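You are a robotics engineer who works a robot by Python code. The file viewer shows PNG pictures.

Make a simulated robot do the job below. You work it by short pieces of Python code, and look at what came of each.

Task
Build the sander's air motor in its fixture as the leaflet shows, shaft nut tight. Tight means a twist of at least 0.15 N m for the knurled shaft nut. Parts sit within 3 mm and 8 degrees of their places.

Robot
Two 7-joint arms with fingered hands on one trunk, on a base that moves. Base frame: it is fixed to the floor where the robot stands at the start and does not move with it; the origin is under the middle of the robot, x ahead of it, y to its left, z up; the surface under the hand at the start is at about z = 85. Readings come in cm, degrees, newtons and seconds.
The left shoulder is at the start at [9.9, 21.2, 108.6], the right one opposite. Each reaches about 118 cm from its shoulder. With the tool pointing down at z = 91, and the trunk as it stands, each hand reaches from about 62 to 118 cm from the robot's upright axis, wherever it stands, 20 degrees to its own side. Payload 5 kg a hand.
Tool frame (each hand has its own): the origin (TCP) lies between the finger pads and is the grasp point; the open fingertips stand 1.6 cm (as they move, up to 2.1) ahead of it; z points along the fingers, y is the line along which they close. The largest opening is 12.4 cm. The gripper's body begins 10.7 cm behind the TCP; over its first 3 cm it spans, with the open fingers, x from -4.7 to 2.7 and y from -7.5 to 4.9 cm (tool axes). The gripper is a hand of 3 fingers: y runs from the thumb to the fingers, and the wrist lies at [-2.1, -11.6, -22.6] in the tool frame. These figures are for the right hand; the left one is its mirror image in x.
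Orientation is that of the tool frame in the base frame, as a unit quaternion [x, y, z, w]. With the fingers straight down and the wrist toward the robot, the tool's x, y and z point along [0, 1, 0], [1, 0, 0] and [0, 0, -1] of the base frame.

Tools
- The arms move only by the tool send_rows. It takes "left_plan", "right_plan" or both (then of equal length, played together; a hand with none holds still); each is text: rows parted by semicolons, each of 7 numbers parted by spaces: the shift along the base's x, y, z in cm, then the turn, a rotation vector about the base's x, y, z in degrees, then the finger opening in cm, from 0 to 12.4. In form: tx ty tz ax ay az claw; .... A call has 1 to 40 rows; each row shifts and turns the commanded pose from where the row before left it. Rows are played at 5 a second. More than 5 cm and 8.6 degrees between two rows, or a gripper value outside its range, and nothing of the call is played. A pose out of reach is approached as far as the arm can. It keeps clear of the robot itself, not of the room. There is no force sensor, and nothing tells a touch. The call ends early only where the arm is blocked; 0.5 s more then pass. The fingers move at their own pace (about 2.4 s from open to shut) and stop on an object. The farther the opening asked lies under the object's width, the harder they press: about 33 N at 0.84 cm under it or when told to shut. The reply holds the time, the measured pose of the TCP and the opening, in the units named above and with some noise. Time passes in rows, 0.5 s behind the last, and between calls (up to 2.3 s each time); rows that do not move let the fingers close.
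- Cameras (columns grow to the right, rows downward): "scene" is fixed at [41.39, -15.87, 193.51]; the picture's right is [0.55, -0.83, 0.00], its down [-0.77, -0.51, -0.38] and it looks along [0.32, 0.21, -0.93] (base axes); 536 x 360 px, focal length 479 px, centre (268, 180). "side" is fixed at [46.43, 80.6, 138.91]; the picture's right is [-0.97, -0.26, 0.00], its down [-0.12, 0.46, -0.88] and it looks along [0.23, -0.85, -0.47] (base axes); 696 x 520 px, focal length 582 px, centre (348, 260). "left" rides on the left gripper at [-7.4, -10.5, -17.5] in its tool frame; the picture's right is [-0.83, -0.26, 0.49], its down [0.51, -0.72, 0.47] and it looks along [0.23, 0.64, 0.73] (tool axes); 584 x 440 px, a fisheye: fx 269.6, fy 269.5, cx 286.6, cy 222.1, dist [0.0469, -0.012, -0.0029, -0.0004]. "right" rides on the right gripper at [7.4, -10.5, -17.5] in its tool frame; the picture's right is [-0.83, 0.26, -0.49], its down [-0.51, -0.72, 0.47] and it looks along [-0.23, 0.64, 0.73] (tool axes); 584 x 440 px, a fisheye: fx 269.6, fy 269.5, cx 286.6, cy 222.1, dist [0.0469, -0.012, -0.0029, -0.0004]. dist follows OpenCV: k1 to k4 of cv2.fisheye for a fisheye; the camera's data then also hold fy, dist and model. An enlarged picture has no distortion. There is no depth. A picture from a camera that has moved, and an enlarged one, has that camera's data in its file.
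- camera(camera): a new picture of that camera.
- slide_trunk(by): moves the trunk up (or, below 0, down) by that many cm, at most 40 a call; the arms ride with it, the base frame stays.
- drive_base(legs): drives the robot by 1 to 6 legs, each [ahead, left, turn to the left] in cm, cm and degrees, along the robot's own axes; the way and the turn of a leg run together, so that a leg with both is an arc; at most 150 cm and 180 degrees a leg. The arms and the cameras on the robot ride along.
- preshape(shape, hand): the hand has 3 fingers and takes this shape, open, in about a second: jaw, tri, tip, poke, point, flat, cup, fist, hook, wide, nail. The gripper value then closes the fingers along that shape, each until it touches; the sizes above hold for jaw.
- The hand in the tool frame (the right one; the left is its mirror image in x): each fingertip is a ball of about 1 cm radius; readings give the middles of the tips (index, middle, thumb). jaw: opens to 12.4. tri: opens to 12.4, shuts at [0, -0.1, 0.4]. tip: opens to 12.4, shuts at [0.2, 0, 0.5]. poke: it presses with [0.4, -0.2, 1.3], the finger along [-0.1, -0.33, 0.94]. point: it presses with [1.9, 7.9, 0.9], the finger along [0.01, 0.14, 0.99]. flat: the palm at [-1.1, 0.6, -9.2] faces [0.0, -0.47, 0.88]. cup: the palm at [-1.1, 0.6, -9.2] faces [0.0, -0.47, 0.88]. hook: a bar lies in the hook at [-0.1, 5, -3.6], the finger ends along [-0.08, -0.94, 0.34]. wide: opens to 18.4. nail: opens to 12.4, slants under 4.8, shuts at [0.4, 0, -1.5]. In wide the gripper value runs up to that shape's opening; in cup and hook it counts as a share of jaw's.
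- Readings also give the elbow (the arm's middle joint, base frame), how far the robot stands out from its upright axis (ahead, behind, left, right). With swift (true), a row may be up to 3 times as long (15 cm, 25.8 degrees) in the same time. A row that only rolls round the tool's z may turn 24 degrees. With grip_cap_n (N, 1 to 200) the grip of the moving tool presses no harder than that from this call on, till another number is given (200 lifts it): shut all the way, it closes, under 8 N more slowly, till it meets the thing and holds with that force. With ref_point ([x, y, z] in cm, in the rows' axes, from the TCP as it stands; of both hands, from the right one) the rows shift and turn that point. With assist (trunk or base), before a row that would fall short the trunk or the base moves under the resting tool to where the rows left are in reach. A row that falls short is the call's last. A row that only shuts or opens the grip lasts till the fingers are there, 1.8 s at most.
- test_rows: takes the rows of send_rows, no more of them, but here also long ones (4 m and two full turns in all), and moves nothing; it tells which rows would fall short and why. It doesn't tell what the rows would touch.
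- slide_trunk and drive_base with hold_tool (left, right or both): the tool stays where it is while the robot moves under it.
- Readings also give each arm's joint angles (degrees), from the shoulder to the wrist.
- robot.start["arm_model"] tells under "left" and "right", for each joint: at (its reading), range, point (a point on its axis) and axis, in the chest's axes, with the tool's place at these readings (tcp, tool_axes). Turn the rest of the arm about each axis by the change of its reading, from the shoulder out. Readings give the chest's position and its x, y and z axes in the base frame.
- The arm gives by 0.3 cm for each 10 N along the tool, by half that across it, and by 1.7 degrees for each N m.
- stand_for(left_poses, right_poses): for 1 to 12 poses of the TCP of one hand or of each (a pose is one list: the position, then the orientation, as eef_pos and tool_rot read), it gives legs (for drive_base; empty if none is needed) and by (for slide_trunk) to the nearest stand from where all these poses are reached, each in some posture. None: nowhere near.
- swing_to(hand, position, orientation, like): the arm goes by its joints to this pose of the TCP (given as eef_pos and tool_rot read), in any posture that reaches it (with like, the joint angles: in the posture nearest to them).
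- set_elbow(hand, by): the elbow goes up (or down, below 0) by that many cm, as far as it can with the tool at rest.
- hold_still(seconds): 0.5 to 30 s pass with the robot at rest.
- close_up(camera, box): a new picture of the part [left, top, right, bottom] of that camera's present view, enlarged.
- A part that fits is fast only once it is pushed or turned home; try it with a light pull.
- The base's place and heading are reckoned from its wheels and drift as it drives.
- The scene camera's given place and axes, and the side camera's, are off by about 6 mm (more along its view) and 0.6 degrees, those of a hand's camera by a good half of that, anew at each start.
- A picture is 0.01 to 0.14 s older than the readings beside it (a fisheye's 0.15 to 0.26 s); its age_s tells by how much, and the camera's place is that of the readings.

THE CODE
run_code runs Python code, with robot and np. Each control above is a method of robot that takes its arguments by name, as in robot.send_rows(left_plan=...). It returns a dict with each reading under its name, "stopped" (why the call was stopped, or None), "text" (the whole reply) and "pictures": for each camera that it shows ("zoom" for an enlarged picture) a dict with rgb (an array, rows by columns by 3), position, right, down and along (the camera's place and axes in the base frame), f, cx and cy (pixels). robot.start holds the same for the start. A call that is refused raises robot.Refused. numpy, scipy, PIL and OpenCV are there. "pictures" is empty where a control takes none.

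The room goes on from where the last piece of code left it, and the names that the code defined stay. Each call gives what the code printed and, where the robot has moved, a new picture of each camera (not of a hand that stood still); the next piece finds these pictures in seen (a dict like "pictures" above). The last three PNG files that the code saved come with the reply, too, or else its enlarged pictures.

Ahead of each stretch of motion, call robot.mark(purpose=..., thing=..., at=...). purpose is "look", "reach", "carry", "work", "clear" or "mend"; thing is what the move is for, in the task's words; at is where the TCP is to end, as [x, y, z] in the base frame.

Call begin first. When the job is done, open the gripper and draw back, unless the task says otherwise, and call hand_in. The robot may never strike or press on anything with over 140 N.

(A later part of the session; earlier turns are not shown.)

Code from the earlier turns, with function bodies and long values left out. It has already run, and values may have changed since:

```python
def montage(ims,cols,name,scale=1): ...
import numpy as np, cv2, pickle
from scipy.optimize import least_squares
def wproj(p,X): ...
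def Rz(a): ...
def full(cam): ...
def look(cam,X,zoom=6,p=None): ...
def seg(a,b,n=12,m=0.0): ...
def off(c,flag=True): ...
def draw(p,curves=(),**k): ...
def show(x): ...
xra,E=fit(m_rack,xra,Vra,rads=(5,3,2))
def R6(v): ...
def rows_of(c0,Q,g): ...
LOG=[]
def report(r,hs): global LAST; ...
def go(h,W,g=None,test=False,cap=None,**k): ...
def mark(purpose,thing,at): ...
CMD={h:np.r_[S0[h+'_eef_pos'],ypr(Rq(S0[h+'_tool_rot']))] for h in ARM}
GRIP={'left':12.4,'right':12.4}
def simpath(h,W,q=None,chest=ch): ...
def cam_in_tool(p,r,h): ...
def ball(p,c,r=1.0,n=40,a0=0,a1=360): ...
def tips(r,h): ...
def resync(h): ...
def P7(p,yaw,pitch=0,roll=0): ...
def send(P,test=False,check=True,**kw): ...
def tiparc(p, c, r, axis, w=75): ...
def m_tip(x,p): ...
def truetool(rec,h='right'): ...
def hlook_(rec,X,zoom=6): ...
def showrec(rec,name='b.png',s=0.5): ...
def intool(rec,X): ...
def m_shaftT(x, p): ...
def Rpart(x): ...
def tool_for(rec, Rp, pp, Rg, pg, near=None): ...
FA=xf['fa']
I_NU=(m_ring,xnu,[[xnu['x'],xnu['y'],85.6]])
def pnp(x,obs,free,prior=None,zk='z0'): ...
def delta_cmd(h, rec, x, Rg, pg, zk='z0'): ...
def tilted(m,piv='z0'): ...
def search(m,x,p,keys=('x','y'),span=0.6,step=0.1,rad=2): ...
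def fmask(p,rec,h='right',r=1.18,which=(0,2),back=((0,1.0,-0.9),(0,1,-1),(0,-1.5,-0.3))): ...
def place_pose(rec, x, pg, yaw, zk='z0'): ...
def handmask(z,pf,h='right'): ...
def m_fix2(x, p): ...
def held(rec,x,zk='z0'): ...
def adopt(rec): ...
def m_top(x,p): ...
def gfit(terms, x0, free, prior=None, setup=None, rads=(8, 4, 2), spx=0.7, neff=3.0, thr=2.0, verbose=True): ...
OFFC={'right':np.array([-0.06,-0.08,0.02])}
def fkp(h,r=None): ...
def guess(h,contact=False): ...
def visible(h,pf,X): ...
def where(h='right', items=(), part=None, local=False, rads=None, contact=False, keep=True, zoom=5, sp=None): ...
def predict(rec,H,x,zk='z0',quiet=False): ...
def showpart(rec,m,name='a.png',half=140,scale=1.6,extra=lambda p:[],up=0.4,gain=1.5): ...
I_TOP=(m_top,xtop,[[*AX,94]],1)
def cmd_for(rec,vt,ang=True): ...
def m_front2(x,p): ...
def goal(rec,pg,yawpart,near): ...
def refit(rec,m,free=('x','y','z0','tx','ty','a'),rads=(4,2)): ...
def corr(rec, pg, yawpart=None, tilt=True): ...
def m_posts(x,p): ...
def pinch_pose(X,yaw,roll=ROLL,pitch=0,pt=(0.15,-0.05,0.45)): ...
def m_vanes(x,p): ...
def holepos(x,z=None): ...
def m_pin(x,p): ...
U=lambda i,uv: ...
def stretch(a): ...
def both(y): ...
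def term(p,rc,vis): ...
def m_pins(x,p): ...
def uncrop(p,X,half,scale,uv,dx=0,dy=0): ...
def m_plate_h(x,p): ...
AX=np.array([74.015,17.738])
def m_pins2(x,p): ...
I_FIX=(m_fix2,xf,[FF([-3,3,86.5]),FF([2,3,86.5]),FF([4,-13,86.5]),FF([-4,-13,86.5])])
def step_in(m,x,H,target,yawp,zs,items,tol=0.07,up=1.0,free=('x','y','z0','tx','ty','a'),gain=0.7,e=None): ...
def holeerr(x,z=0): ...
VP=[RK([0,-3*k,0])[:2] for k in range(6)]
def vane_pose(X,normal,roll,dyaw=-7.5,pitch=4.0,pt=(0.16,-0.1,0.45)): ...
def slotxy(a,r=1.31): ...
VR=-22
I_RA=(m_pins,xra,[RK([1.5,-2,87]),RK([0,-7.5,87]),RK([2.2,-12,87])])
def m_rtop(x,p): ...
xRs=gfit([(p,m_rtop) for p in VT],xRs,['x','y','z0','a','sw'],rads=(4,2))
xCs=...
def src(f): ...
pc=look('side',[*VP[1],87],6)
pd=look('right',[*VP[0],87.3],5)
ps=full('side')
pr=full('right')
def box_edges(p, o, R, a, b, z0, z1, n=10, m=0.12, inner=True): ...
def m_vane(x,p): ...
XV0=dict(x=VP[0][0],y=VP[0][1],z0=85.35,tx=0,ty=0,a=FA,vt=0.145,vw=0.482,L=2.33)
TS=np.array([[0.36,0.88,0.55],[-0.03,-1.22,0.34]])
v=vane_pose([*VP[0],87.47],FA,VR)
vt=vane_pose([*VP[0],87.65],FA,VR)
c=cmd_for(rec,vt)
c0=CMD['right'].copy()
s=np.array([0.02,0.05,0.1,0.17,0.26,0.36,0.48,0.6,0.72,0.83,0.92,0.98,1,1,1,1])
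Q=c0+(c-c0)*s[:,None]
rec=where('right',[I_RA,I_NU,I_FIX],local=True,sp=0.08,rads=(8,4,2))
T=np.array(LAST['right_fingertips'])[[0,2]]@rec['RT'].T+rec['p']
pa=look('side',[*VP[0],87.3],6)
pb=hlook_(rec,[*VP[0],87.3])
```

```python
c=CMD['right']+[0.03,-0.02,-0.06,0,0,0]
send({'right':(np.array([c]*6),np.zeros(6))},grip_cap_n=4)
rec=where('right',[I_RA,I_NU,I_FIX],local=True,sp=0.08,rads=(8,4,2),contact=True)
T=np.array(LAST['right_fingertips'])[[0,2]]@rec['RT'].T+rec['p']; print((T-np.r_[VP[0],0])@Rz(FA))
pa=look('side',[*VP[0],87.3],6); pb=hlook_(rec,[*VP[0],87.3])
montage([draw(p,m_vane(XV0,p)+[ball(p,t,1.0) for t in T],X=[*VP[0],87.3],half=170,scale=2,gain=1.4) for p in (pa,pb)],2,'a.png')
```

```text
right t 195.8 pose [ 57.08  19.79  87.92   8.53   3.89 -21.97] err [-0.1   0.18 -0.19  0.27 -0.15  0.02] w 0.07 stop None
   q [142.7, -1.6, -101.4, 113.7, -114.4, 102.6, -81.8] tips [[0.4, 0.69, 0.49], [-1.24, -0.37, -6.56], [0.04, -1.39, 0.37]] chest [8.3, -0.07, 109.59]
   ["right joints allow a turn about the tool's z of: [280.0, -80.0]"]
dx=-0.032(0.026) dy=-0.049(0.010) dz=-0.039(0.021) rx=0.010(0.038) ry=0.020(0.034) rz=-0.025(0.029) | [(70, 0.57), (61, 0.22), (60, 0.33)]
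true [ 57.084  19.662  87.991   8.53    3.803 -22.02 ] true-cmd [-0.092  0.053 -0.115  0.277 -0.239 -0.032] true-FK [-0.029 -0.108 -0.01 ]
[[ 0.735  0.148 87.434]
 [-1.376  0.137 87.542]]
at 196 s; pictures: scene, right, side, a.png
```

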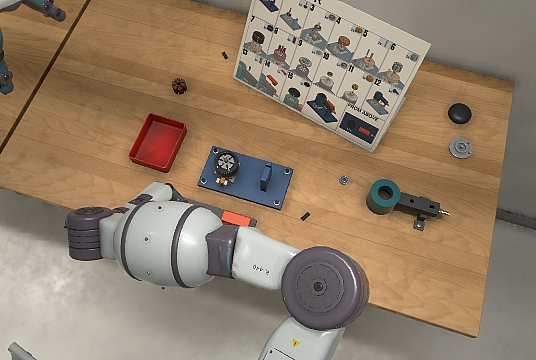

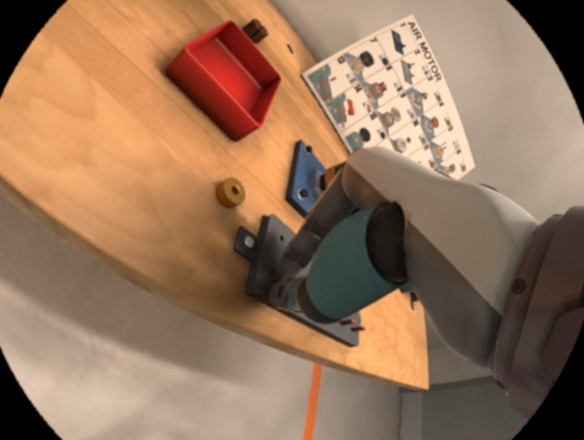

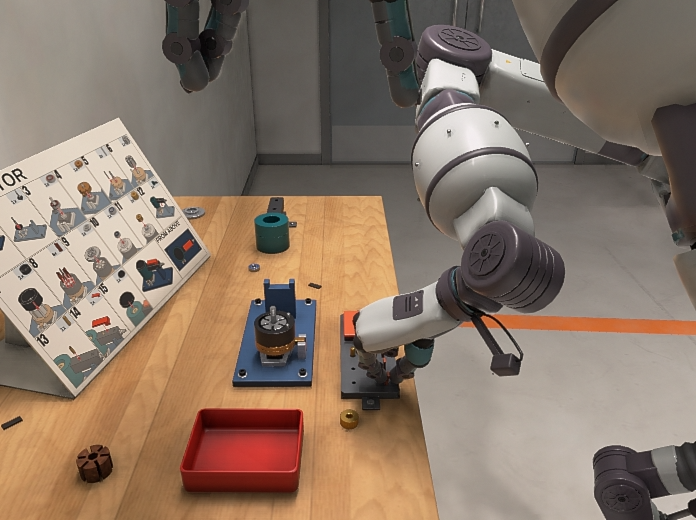

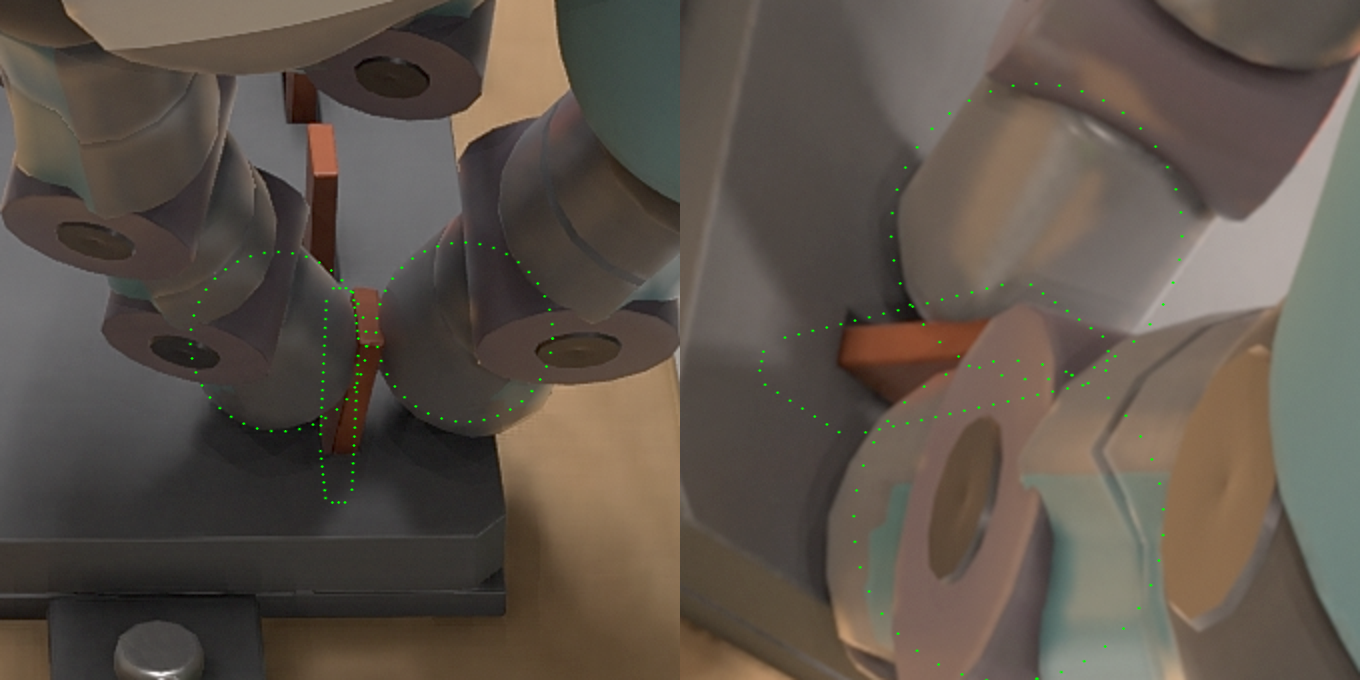

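```python
u=np.array([np.cos(np.radians(FA)),np.sin(np.radians(FA)),0])
c0=CMD['right'].copy()
mark('carry','vane',vane_pose([*slotxy(105.2),93.8],15.2,VR))
Q=np.array([c0+np.r_[a*u+[0,0,z],0,0,0] for a,z in [(0.15,0.02),(0.27,0.08),(0.3,0.25),(0.3,0.55),(0.3,1.0),(0.3,1.6),(0.3,2.3),(0.3,2.8),(0.3,3.0),(0.3,3.0),(0.3,3.0)]])
send({'right':(Q,np.zeros(len(Q)))},grip_cap_n=4)
rec=where('right',[I_RA,I_NU,I_FIX],local=True,sp=0.08,rads=(8,4,2))
T=np.array(LAST['right_fingertips'])[[0,2]]@rec['RT'].T+rec['p']; print((T-np.r_[VP[0],0])@Rz(FA))
xv=dict(XV0,z0=88.35)
pa=look('side',[*VP[0],89.5],6); pb=hlook_(rec,[*VP[0],89.5])
montage([draw(p,m_vane(xv,p)+[ball(p,t,1.0) for t in T],X=[*VP[0],89.5],half=170,scale=2,gain=1.4) for p in (pa,pb)],2,'a.png')
```

```text
right t 198.1 pose [ 57.54  19.84  90.99   8.57   4.13 -21.91] err [ 0.08  0.15 -0.12  0.32  0.09  0.08] w 0.02 stop None
   q [144.5, -0.9, -99.3, 113.1, -112.6, 103.2, -83.8] tips [[0.42, 0.84, 0.48], [-1.33, -0.4, -6.73], [-0.02, -1.08, 0.35]] chest [8.34, -0.07, 109.59]
   ["right joints allow a turn about the tool's z of: [280.0, -70.0]"]
dx=0.004(0.019) dy=0.007(0.009) dz=0.043(0.021) rx=0.004(0.038) ry=0.005(0.034) rz=-0.025(0.028) | [(71, 0.66), (64, 0.24), (65, 0.26)]
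true [ 57.51   19.727  90.985   8.547   3.925 -22.036] true-cmd [ 0.045  0.034 -0.122  0.294 -0.116 -0.048] true-FK [-0.076 -0.076  0.08 ]
[[ 1.314  0.095 90.442]
 [-0.651 -0.008 90.595]]
at 198 s; pictures: scene, right, side, a.png
```

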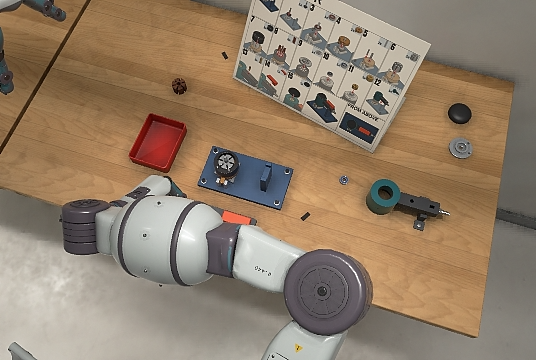

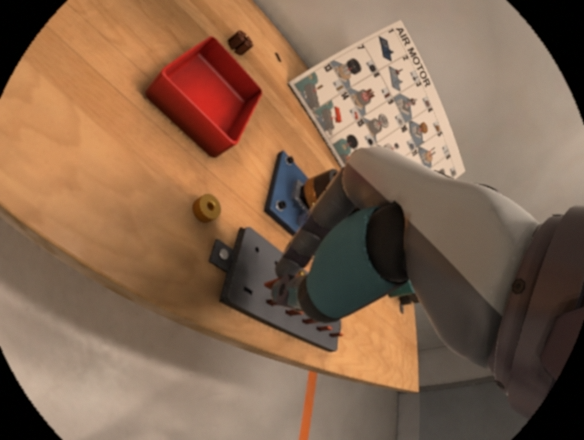

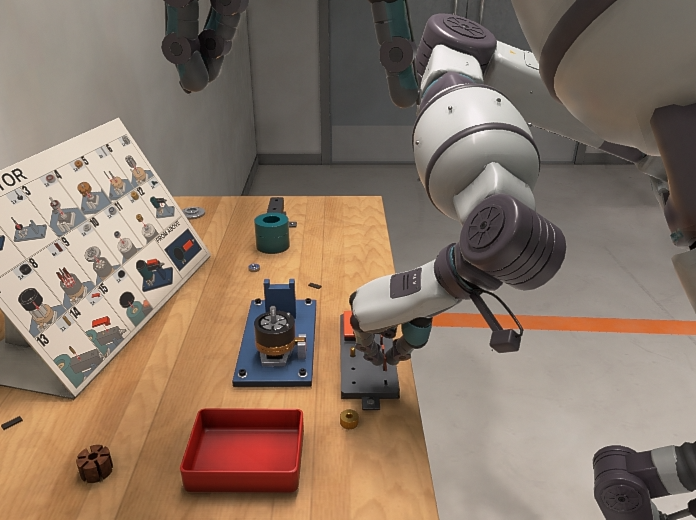

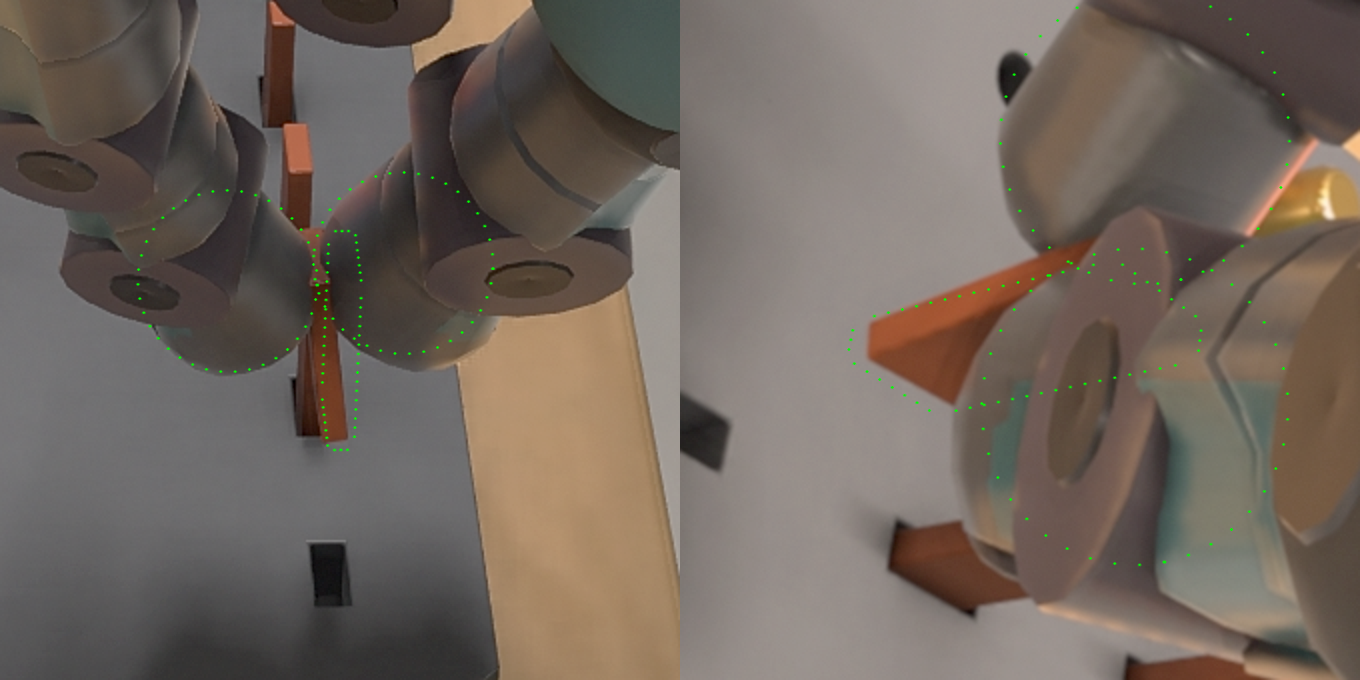

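```python
def unc(p,X,half,scale,uv):
    c=wproj(p,X)[0]; return np.array([int(c[0]-half),int(c[1]-half)])+(np.array(uv,float)+0.5)/scale
def vcorner(x,s):
    return np.array([x['x'],x['y'],x['z0']])+Rpart(x)@np.array([s[0]*x['vt'],s[1]*x['vw'],s[2]*x['L']])
def vpoints(x0,obs,free=('x','y','z0','tx','ty','a')):
    f=lambda v:np.concatenate([wproj(p,vcorner(dict(x0,**dict(zip(free,v))),s))[0]-uv for p,s,uv in obs])
    s=least_squares(f,[x0[k] for k in free]); print(np.round(s.fun,1)); return dict(x0,**dict(zip(free,map(float,s.x))))
X=[*VP[0],89.5]
obs=[(pa,(1,1,1),unc(pa,X,170,2,(309,284))),(pa,(-1,1,1),unc(pa,X,170,2,(330,282))),(pa,(1,1,0),unc(pa,X,170,2,(325,442))),(pa,(-1,1,0),unc(pa,X,170,2,(347,438))),(pa,(1,-1,1),unc(pa,X,170,2,(302,229))),
     (pb,(1,1,0),unc(pb,X,170,2,(870-680,323))),(pb,(-1,1,0),unc(pb,X,170,2,(868-680,358)))]
xv=vpoints(xv,obs); print(show(xv))
for p in (pa,pb): fmask(p,rec,'right',r=1.1)
xv2=gfit([(pa,m_vane),(pb,m_vane)],dict(xv,inner=True),['x','y','z0','tx','ty','a'],rads=(3,2))
montage([draw(p,m_vane(x,p),X=X,half=100,scale=3.5,gain=1.4) for x in (xv,xv2) for p in (pa,pb)],2,'a.png')
print(held(rec,xv),held(rec,xv2))
```

```text
[-1.2  0.4  1.3  0.2 -1.  -0.9  0.8 -0.  -0.4 -1.1  0.1 -0.5 -1.   0.6]
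x=57.187 y=19.493 z0=88.418 tx=-5.194 ty=5.538 a=15.506 vt=0.145 vw=0.482 L=2.330
x=57.238(0.018) y=19.483(0.023) z0=88.375(0.017) tx=-3.521(1.539) ty=4.899(1.350) a=17.218(1.319) | [(24, 0.66), (25, 0.53)]
(array([ 0.782, -0.529,  2.421]), array([[ 0.177,  0.938, -0.299],
       [ 0.976, -0.128,  0.176],
       [ 0.127, -0.323, -0.938]])) (array([ 0.783, -0.483,  2.47 ]), array([[ 0.2  ,  0.924, -0.325],
       [ 0.975, -0.154,  0.161],
       [ 0.099, -0.349, -0.932]]))
at 198 s; pictures: a.png
```

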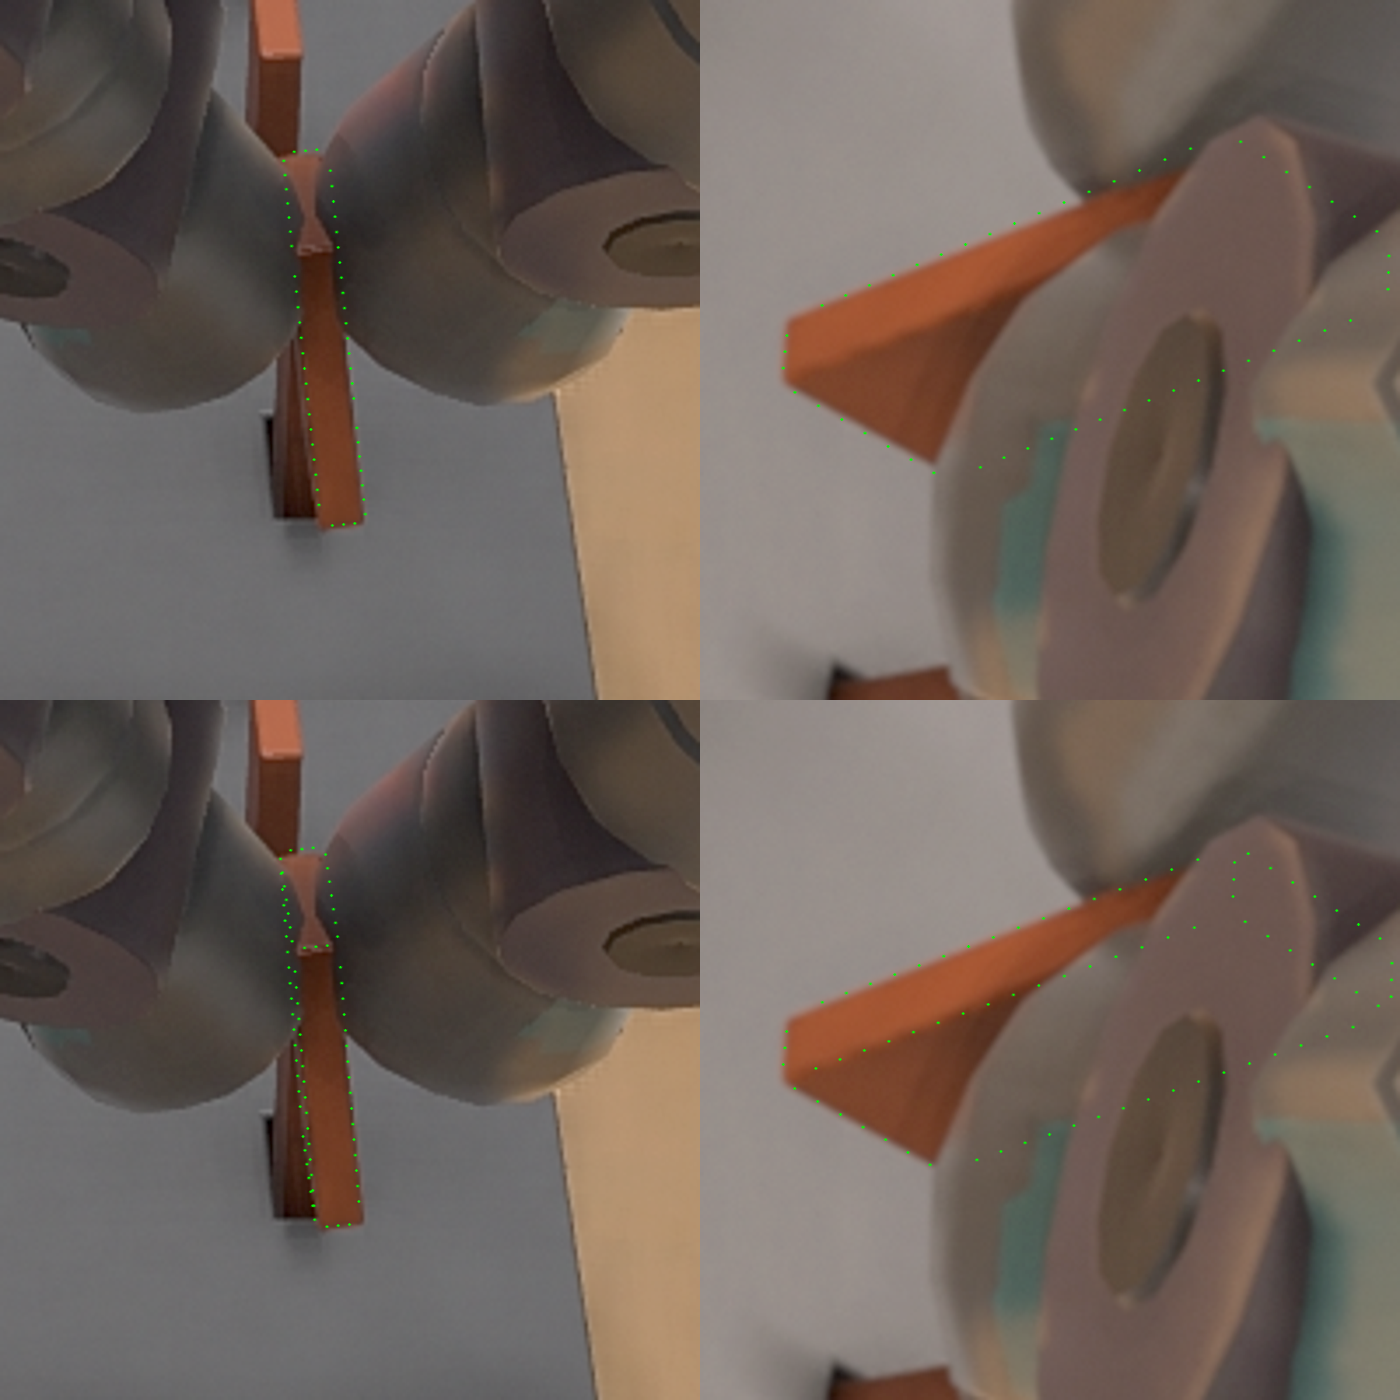

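```python
xv={k:(xv[k]+xv2[k])/2 for k in xv}; xv['vt']=0.14; xv['inner']=True
rec['x']=xv; HV=rec['H']=held(rec,xv); HV1=HV; VANES=[1,2,3,4,5]
SA=xRs['a']+120; pg=np.r_[slotxy(SA,1.33),92.25]
vt=goal(rec,pg,SA-90,10); c=vt-np.array([0,-0.03,-0.12,0.3,0,0]); print(vt)
mark('carry','vane',vt)
c0=CMD['right'].copy(); up=c.copy(); up[2]+=1.6
w1=c0.copy(); w1[2]=up[2]+0.3; w1[:2]+=0.25*(up-c0)[:2]; w1[3:]+=0.3*(up-c0)[3:]
go('right',[w1,up,c],g=0,v=2.2,rc=[4,1.2],hold=5,cap=4)
OFFC['right']=np.array([0,-0.03,-0.12])
rec=where('right',[I_FIX,I_TOP,I_RA,I_NU],sp=0.1,rads=(10,5,2))
xp=predict(rec,HV,xv); X=pg+[0,0,0.3]
pa=look('side',X,6); pb=hlook_(rec,X)
montage([draw(p,m_vane(xp,p)+m_rtop(xRs,p),X=X,half=130,scale=2.6,gain=1.4) for p in (pa,pb)],2,'a.png')
```

```text
[ 73.701  19.041  94.866   6.995   9.723 -18.457]
right t 201.8 pose [ 73.71  19.36  94.93   6.7    9.68 -18.64] err [ 0.01  0.29 -0.06  0.01 -0.04 -0.18] w 0.02 stop None
   q [144.9, 3.7, -101.3, 98.7, -120.7, 92.5, -96.0] tips [[0.42, 0.84, 0.48], [-1.33, -0.4, -6.73], [-0.02, -1.08, 0.35]] chest [8.34, -0.07, 109.59]
   ["right joints allow a turn about the tool's z of: [100.0, -60.0]"]
dx=-0.007(0.009) dy=0.041(0.006) dz=0.022(0.008) rx=0.076(0.031) ry=-0.082(0.065) rz=0.064(0.019) | [(27, 0.22), (52, 0.51), (28, 0.25), (66, 0.6)]
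true [ 73.673  19.152  94.951   6.829   9.656 -18.668] true-cmd [-0.028  0.081 -0.035  0.134 -0.066 -0.211] true-FK [-0.053 -0.141  0.007]
held part at [73.61  19.103 92.336] tilt -0.21 0.04 yaw 15.03
at 202 s; pictures: scene, right, side, a.png
```

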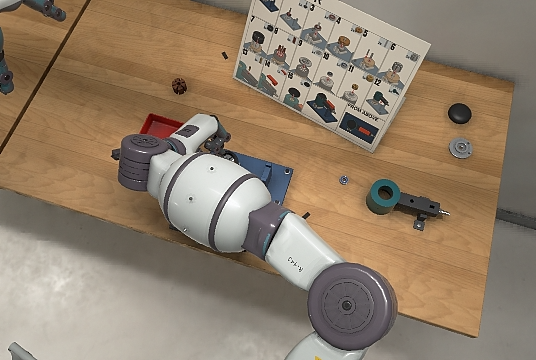

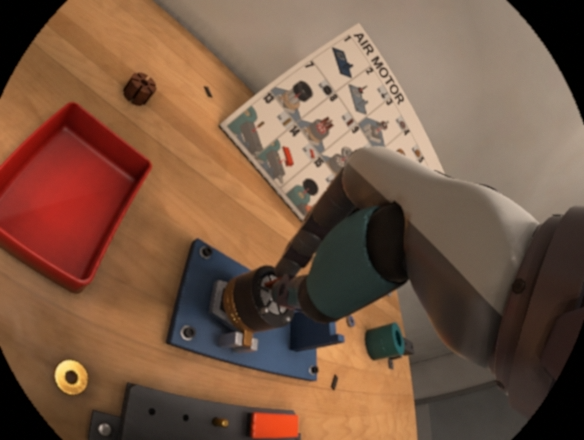

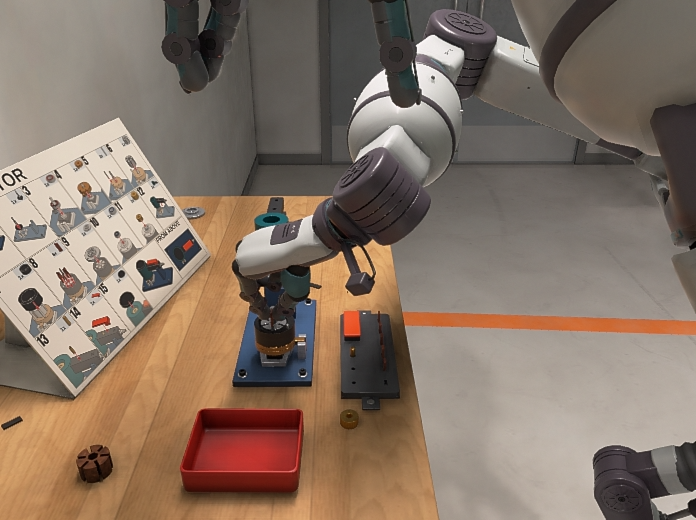

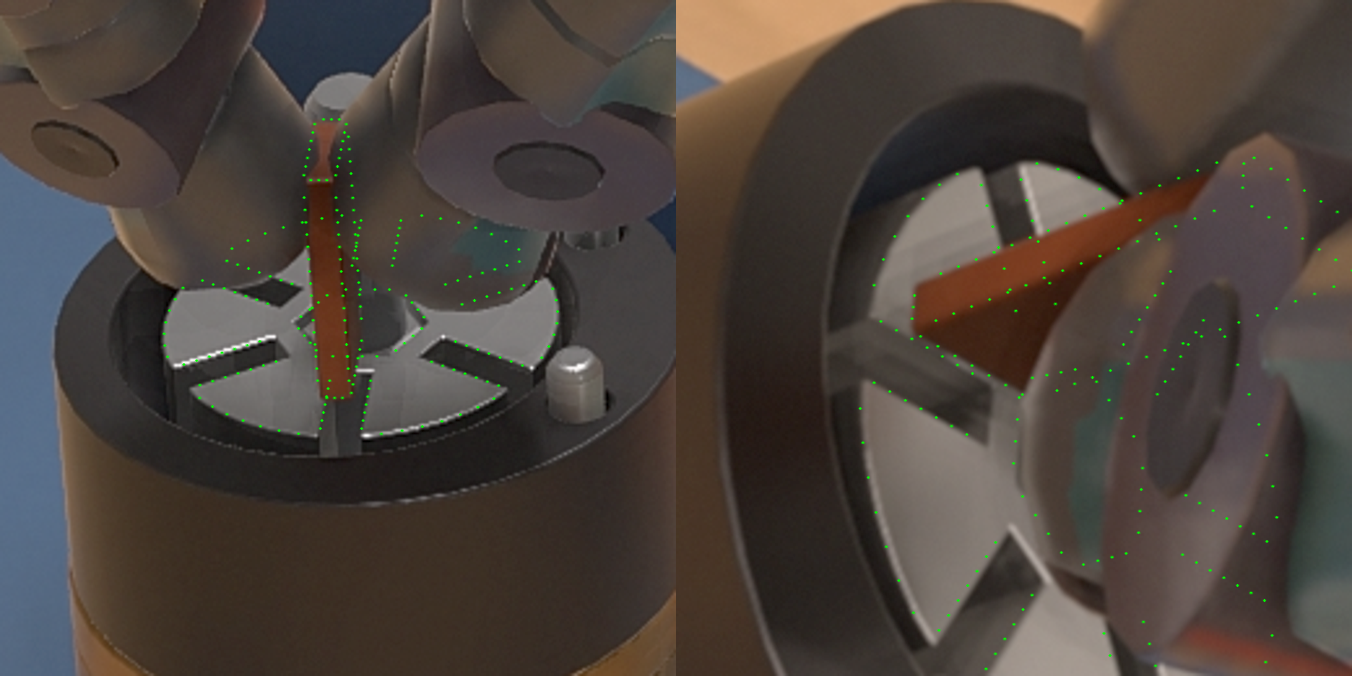

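```python
def vrel(x,SA):
    d=(np.array([x['x']-xRs['x'],x['y']-xRs['y'],0]))@Rz(SA); t=np.array([x['tx'],x['ty'],0])@Rz(SA)
    da=(x['a']-SA)%180-90
    print('vane: r %.3f tang %.3f z %.3f (above top %.2f) dyaw %.1f tilt about radial %.1f tang %.1f'%(d[0],d[1],x['z0'],x['z0']-91.82,da,t[0],t[1])); return d
def vmeas(x,H,SA,contact=False,name='a.png',cams=('side','right'),sig=(0.06,1.5),items=None,rads=(4,2)):
    rec=where('right',items or [I_FIX,I_RA,I_NU,(m_rtop,xRs,[[*AX[:2],91.8]],1)],part=dict(m=m_vane,x=x,H=H,free=['x','y','z0','tx','ty','a'],sig=sig,up=np.array([0,0,0.3]),rads=rads,cams=list(cams)),local=True,sp=0.08,contact=contact,rads=(6,3,2))
    vrel(rec['x'],SA); X=[rec['x'][k] for k in ('x','y','z0')]
    montage([draw(p,m_vane(rec['x'],p)+m_rtop(xRs,p),X=np.array(X)+[0,0,0.3],half=110,scale=3,gain=1.4) for p in rec['pv']],3,name); return rec
def nudge(dr,dt,zs,SA,hold=3,g=None,cap=None):
    c0=CMD['right'].copy(); d=Rz(SA)@[dr,dt,0]
    Q=np.array([c0+np.r_[d+[0,0,z],0,0,0] for z in list(zs)+[zs[-1]]*hold])
    return send({'right':(Q,np.full(len(Q),GRIP['right'] if g is None else g))},**({} if cap is None else {'grip_cap_n':cap}))
d=vrel(xp,SA)
nudge(-0.05,-d[1],[-0.15,-0.3,-0.42],SA)
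rec=vmeas(xv,HV,SA)
```

```text
vane: r 1.436 tang 0.002 z 92.336 (above top 0.52) dyaw -0.2 tilt about radial 0.1 tang 0.2
right t 203.1 pose [ 73.72  19.2   94.4    6.7    9.68 -18.64] err [ 0.    0.18 -0.17  0.01 -0.04 -0.18] w 0.02 stop None
   q [144.6, 3.8, -101.6, 99.0, -121.0, 92.4, -95.7] tips [[0.42, 0.84, 0.48], [-1.33, -0.4, -6.73], [-0.02, -1.08, 0.35]] chest [8.34, -0.07, 109.59]
   ["right joints allow a turn about the tool's z of: [100.0, -60.0]"]
dx=0.009(0.005) dy=-0.065(0.004) dz=-0.006(0.005) rx=-0.061(0.023) ry=-0.046(0.033) rz=-0.000(0.017) p_x=73.592(0.011) p_y=18.959(0.015) p_z0=91.855(0.014) p_tx=0.013(0.974) p_ty=0.479(0.829) p_a=15.609(0.740) | [(27, 0.51), (53, 0.71), (28, 0.65), (55, 0.91), (30, 0.36), (31, 0.21), (22, 0.24)]
in hand [ 0.789 -0.514  2.447] was [ 0.783 -0.506  2.445]
true [ 73.667  19.002  94.476   6.835   9.571 -18.615] true-cmd [-0.049 -0.021 -0.09   0.14  -0.152 -0.158] true-FK [ 0.001 -0.15   0.075]
vane: r 1.302 tang 0.057 z 91.855 (above top 0.04) dyaw 0.4 tilt about radial 0.5 tang -0.1
at 203 s; pictures: scene, right, side, a.png
```

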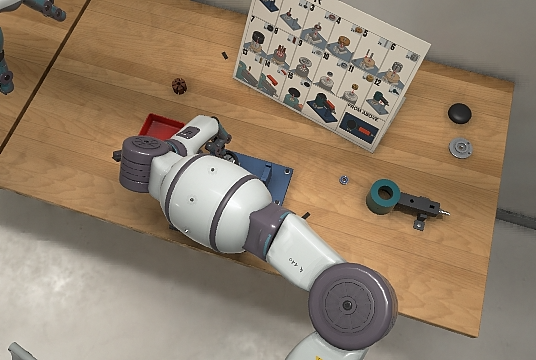

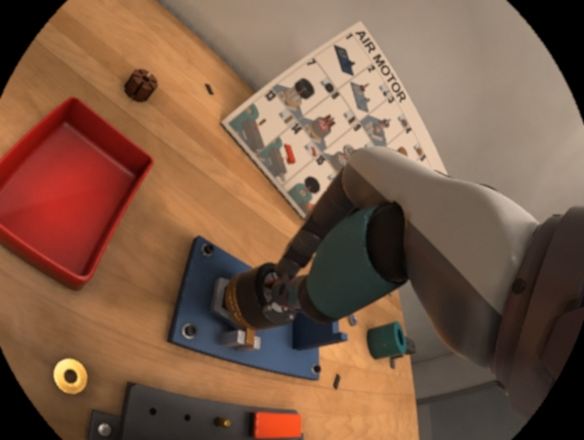

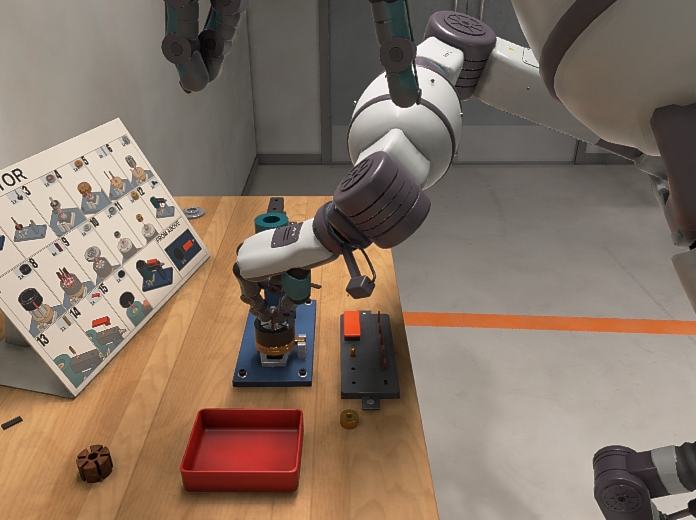

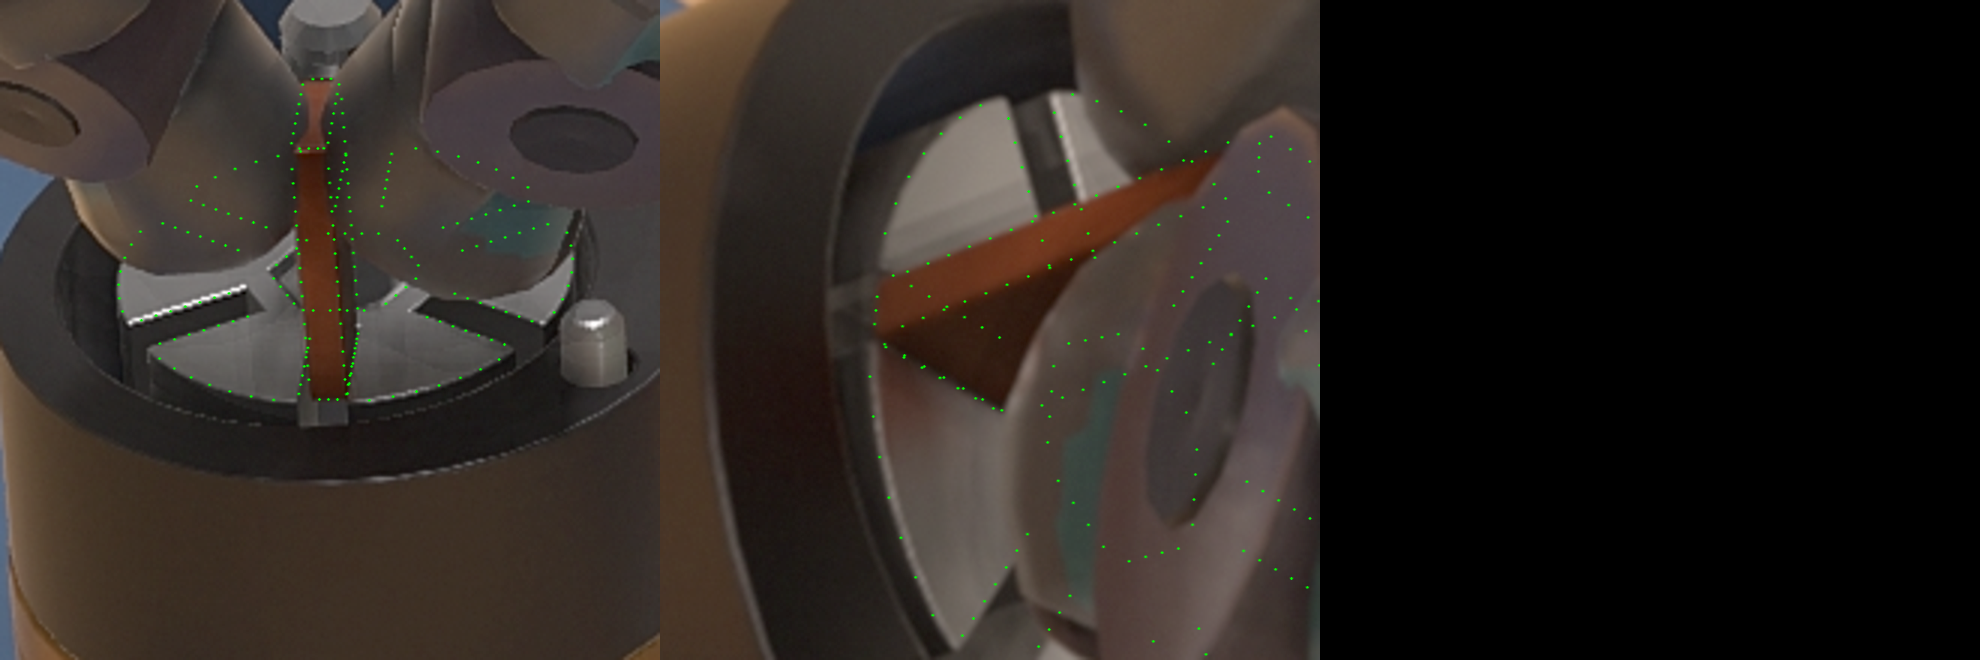

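```python
c0=CMD['right'].copy(); d=Rz(SA)@[0.04,-0.055,0]
Q=np.array([c0+np.r_[d+[0,0,z],0,0,0] for z in [0,0,-0.1,-0.25,-0.4,-0.5,-0.5,-0.5]])
send({'right':(Q,np.zeros(len(Q)))})
rec=vmeas(rec['x'],rec['H'],SA,contact=True)
```

```text
right t 205.0 pose [ 73.7   19.24  93.8    6.7    9.68 -18.64] err [-0.06  0.16 -0.27  0.01 -0.04 -0.18] w 0.02 stop None
   q [144.3, 3.7, -102.0, 98.9, -121.4, 92.2, -95.4] tips [[0.42, 0.84, 0.48], [-1.33, -0.4, -6.73], [-0.02, -1.08, 0.35]] chest [8.33, -0.07, 109.59]
   ["right joints allow a turn about the tool's z of: [100.0, -60.0]"]
dx=-0.073(0.005) dy=0.046(0.004) dz=0.055(0.005) rx=0.014(0.024) ry=-0.003(0.033) rz=-0.060(0.016) p_x=73.696(0.014) p_y=18.958(0.017) p_z0=91.356(0.034) p_tx=-0.032(1.096) p_ty=0.112(0.908) p_a=15.886(0.869) | [(27, 0.21), (52, 0.24), (26, 0.24), (66, 0.69), (13, 0.34), (25, 0.22), (13, 0.13)]
in hand [ 0.76  -0.499  2.478] was [ 0.789 -0.514  2.447]
true [ 73.741  19.036  93.993   6.862   9.716 -18.649] true-cmd [-0.017 -0.04  -0.072  0.167 -0.007 -0.193] true-FK [-0.072 -0.104  0.129]
vane: r 1.273 tang -0.043 z 91.356 (above top -0.46) dyaw 0.7 tilt about radial 0.1 tang 0.0
at 205 s; pictures: scene, right, side, a.png
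```

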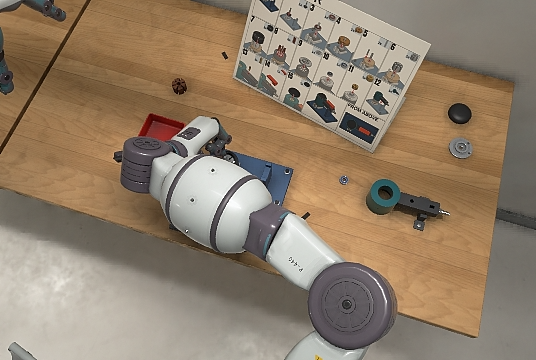

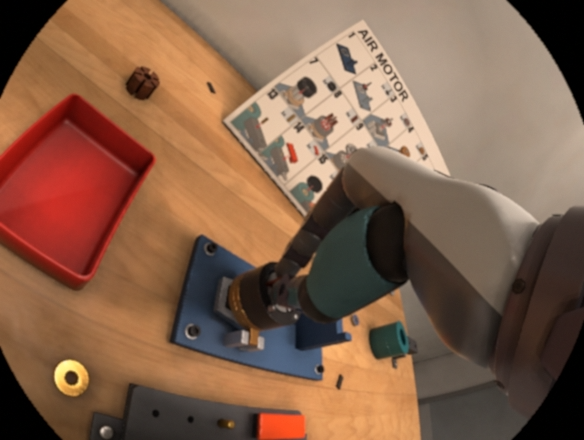

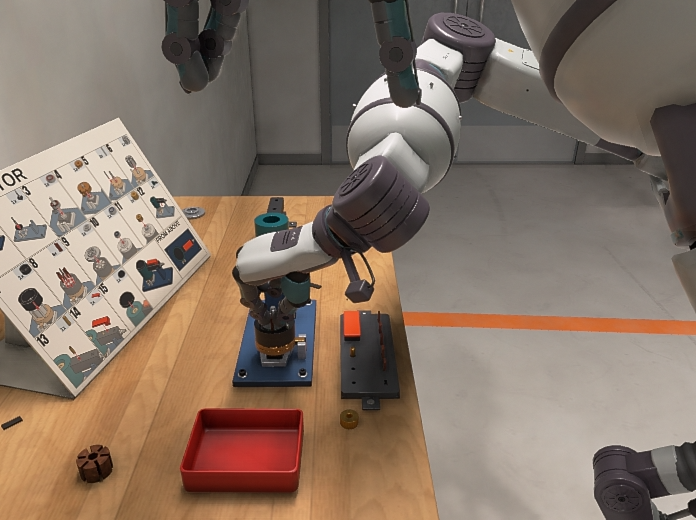

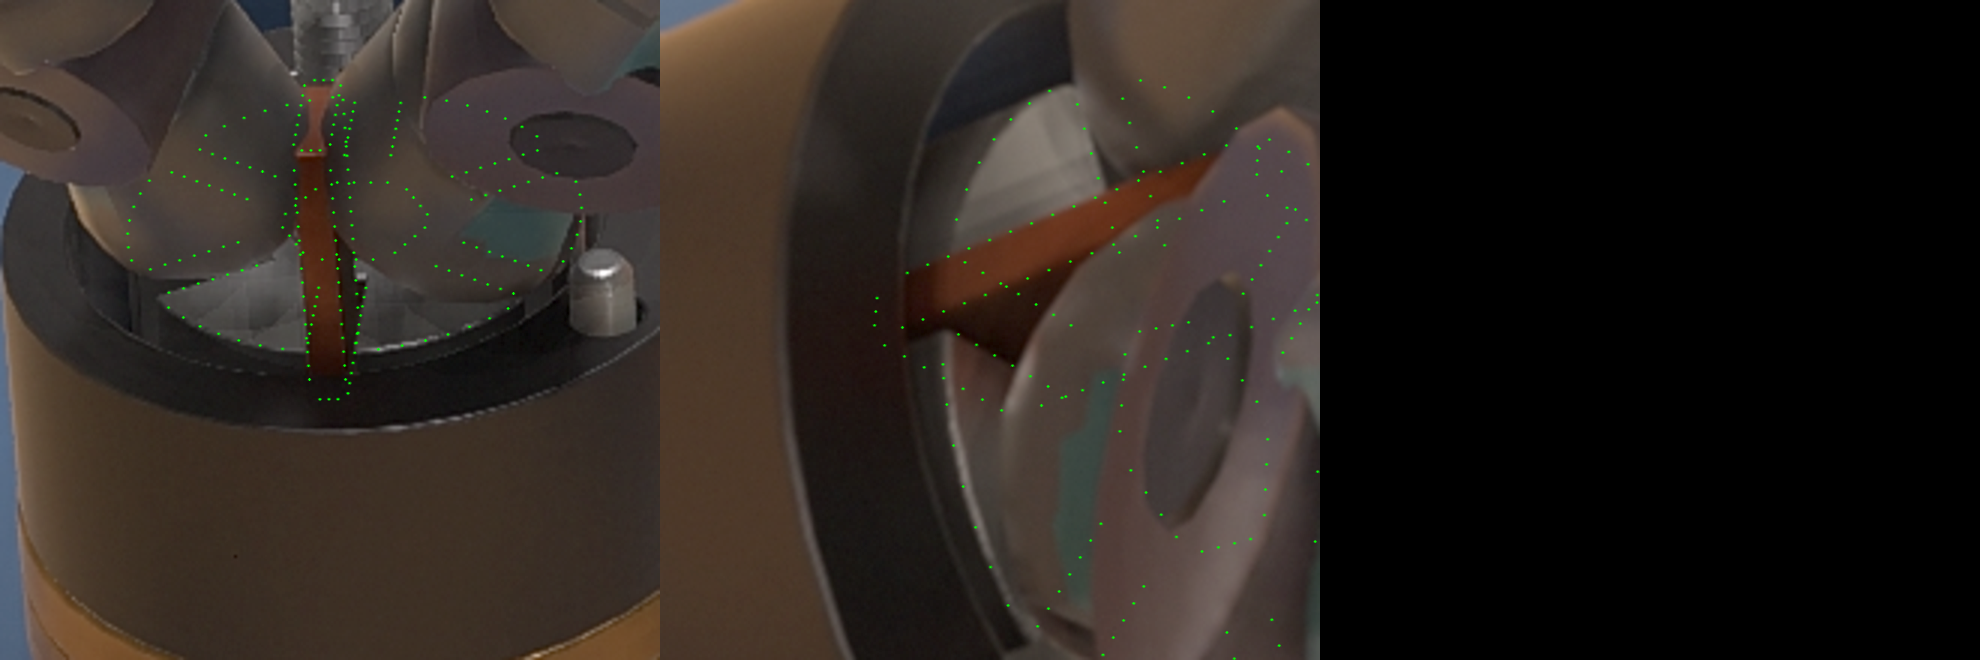

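```python
mark('clear','vane',CMD['right'][:3]+[0,0,2])
c0=CMD['right'].copy()
Q=np.array([c0+[0,0,z,0,0,0] for z in [0,0,0.05,0.15]])
send({'right':(Q,np.full(len(Q),1.1))})
X=np.r_[slotxy(SA),91.8]; pa=look('side',X,6); pb=look('right',X,6)
montage([draw(pa,[],X=X,half=130,scale=2.6,gain=1.4),pb['rgb']],2,'a.png')
```

```text
right t 207.3 pose [ 73.85  19.16  93.98   6.7    9.68 -18.64] err [ 0.09  0.08 -0.24  0.01 -0.04 -0.18] w 1.13 stop None
   q [144.4, 3.7, -101.9, 98.9, -121.3, 92.3, -95.5] tips [[0.32, 1.45, 0.59], [-1.31, -0.31, -6.5], [0.05, -1.72, 0.39]] chest [8.34, -0.07, 109.59]
   ["right joints allow a turn about the tool's z of: [100.0, -60.0]"]
at 207 s; pictures: scene, right, side, a.png
```

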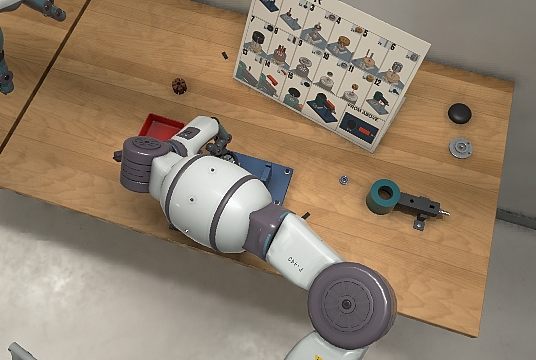

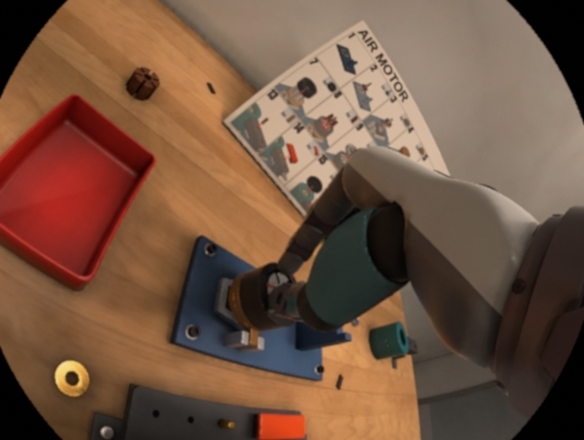

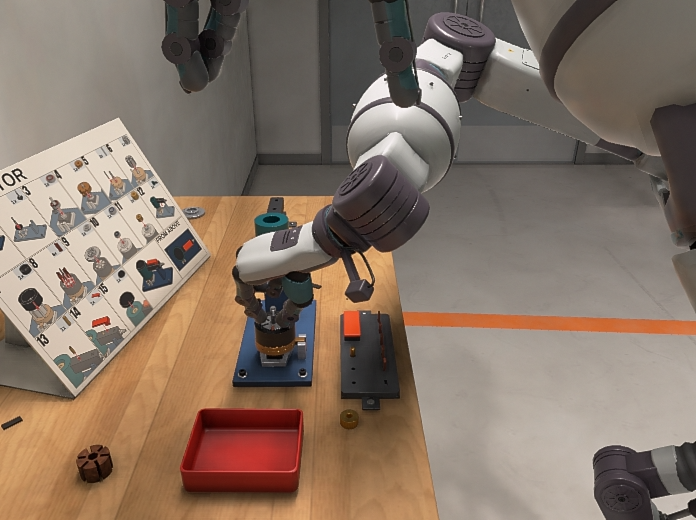

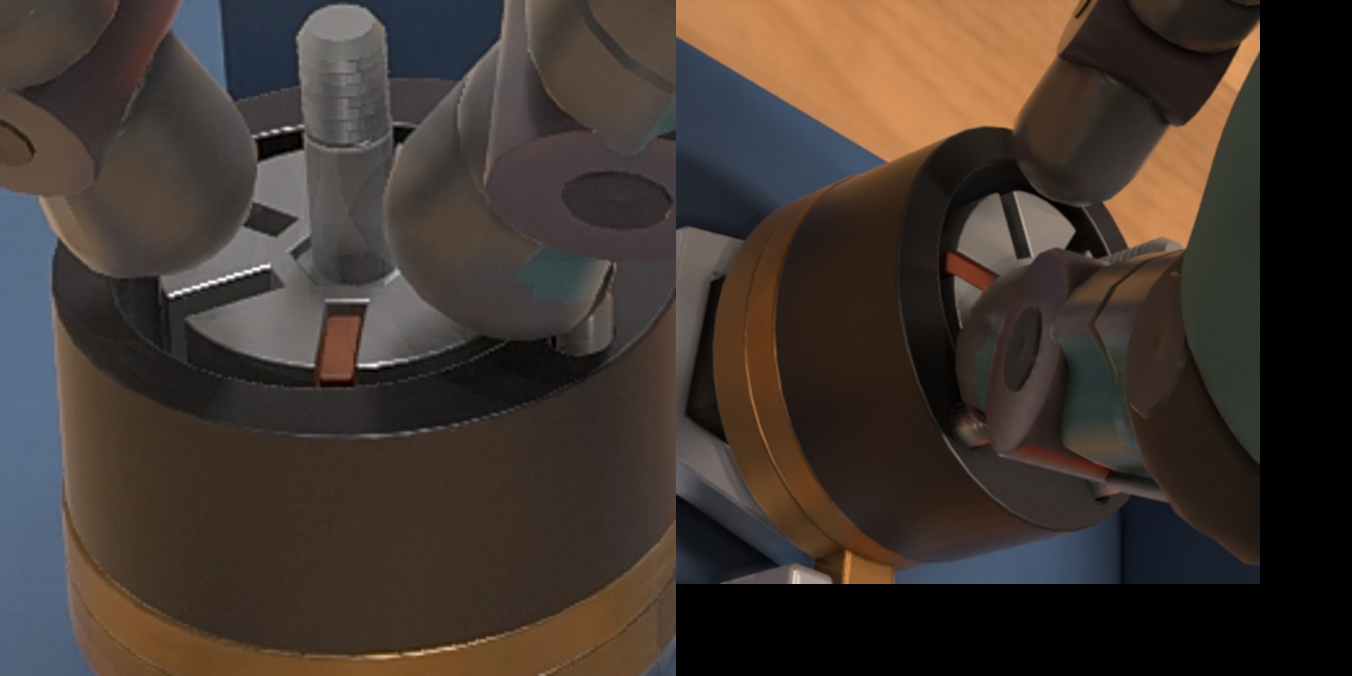

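```python
UF=np.array([np.cos(np.radians(FA)),np.sin(np.radians(FA)),0])
def vgrasp(k,z=87.49):
    v=vane_pose([*VP[k],z],FA,VR); v[:3]+=0.05*UF; return v
def vreach(k,rise=2.0,test=False,out=(0,0)):
    global rec
    vt=vgrasp(k,87.8); c=vt-np.array([0.0,0.03,-0.12,0.27,0,0]); c0=CMD['right'].copy()
    w1=c0+[out[0],out[1],rise,0,0,0]; w2=c+[0,0,4.5,0,0,0]
    if test: return go('right',[w1,w2,c],g=1.2,v=3.0,rc=[1.2,3.0],test=True)
    mark('reach','vane',vgrasp(k)); go('right',[w1,w2,c],g=1.2,v=3.0,rc=[1.2,3.0],hold=4)
    OFFC['right']=np.array([0,0.03,-0.12])
    rec=where('right',[I_RA,I_NU,I_FIX],local=True,sp=0.1,rads=(10,5,2))
    T=np.array(LAST['right_fingertips'])[[0,2]]@rec['RT'].T+rec['p']; print((T-np.r_[VP[k],0])@Rz(FA))
    X=[*VP[k],87.3]; pa=look('side',X,6); pb=hlook_(rec,X); xk=dict(XV0,x=VP[k][0],y=VP[k][1],lo=1.0)
    montage([draw(p,m_vane(xk,p),X=X,half=130,scale=2,gain=1.4) for p in (pa,pb)],2,'a.png')
vreach(1,out=(-0.1,0.35))
```

```text
right t 210.5 pose [ 58.27  16.83  88.35   8.25   4.09 -22.29] err [ 0.22  0.09 -0.05 -0.07  0.09 -0.29] w 1.4 stop None
   q [143.1, 2.1, -101.9, 116.4, -115.2, 102.3, -82.6] tips [[0.25, 1.63, 0.41], [-1.28, -0.39, -5.71], [-0.01, -1.82, 0.32]] chest [8.33, -0.07, 109.59]
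   ["right joints allow a turn about the tool's z of: [280.0, -70.0]"]
dx=0.126(0.019) dy=-0.085(0.007) dz=-0.106(0.018) rx=-0.003(0.037) ry=0.052(0.033) rz=0.000(0.027) | [(70, 0.57), (67, 0.5), (66, 0.39)]
true [ 58.18   16.636  88.247   8.261   4.146 -22.207] true-cmd [ 0.126 -0.105 -0.156 -0.052  0.146 -0.207] true-FK [ 0.052 -0.113 -0.08 ]
[[ 1.858 -0.303 87.892]
 [-1.592 -0.038 87.823]]
at 211 s; pictures: scene, right, side, a.png
```

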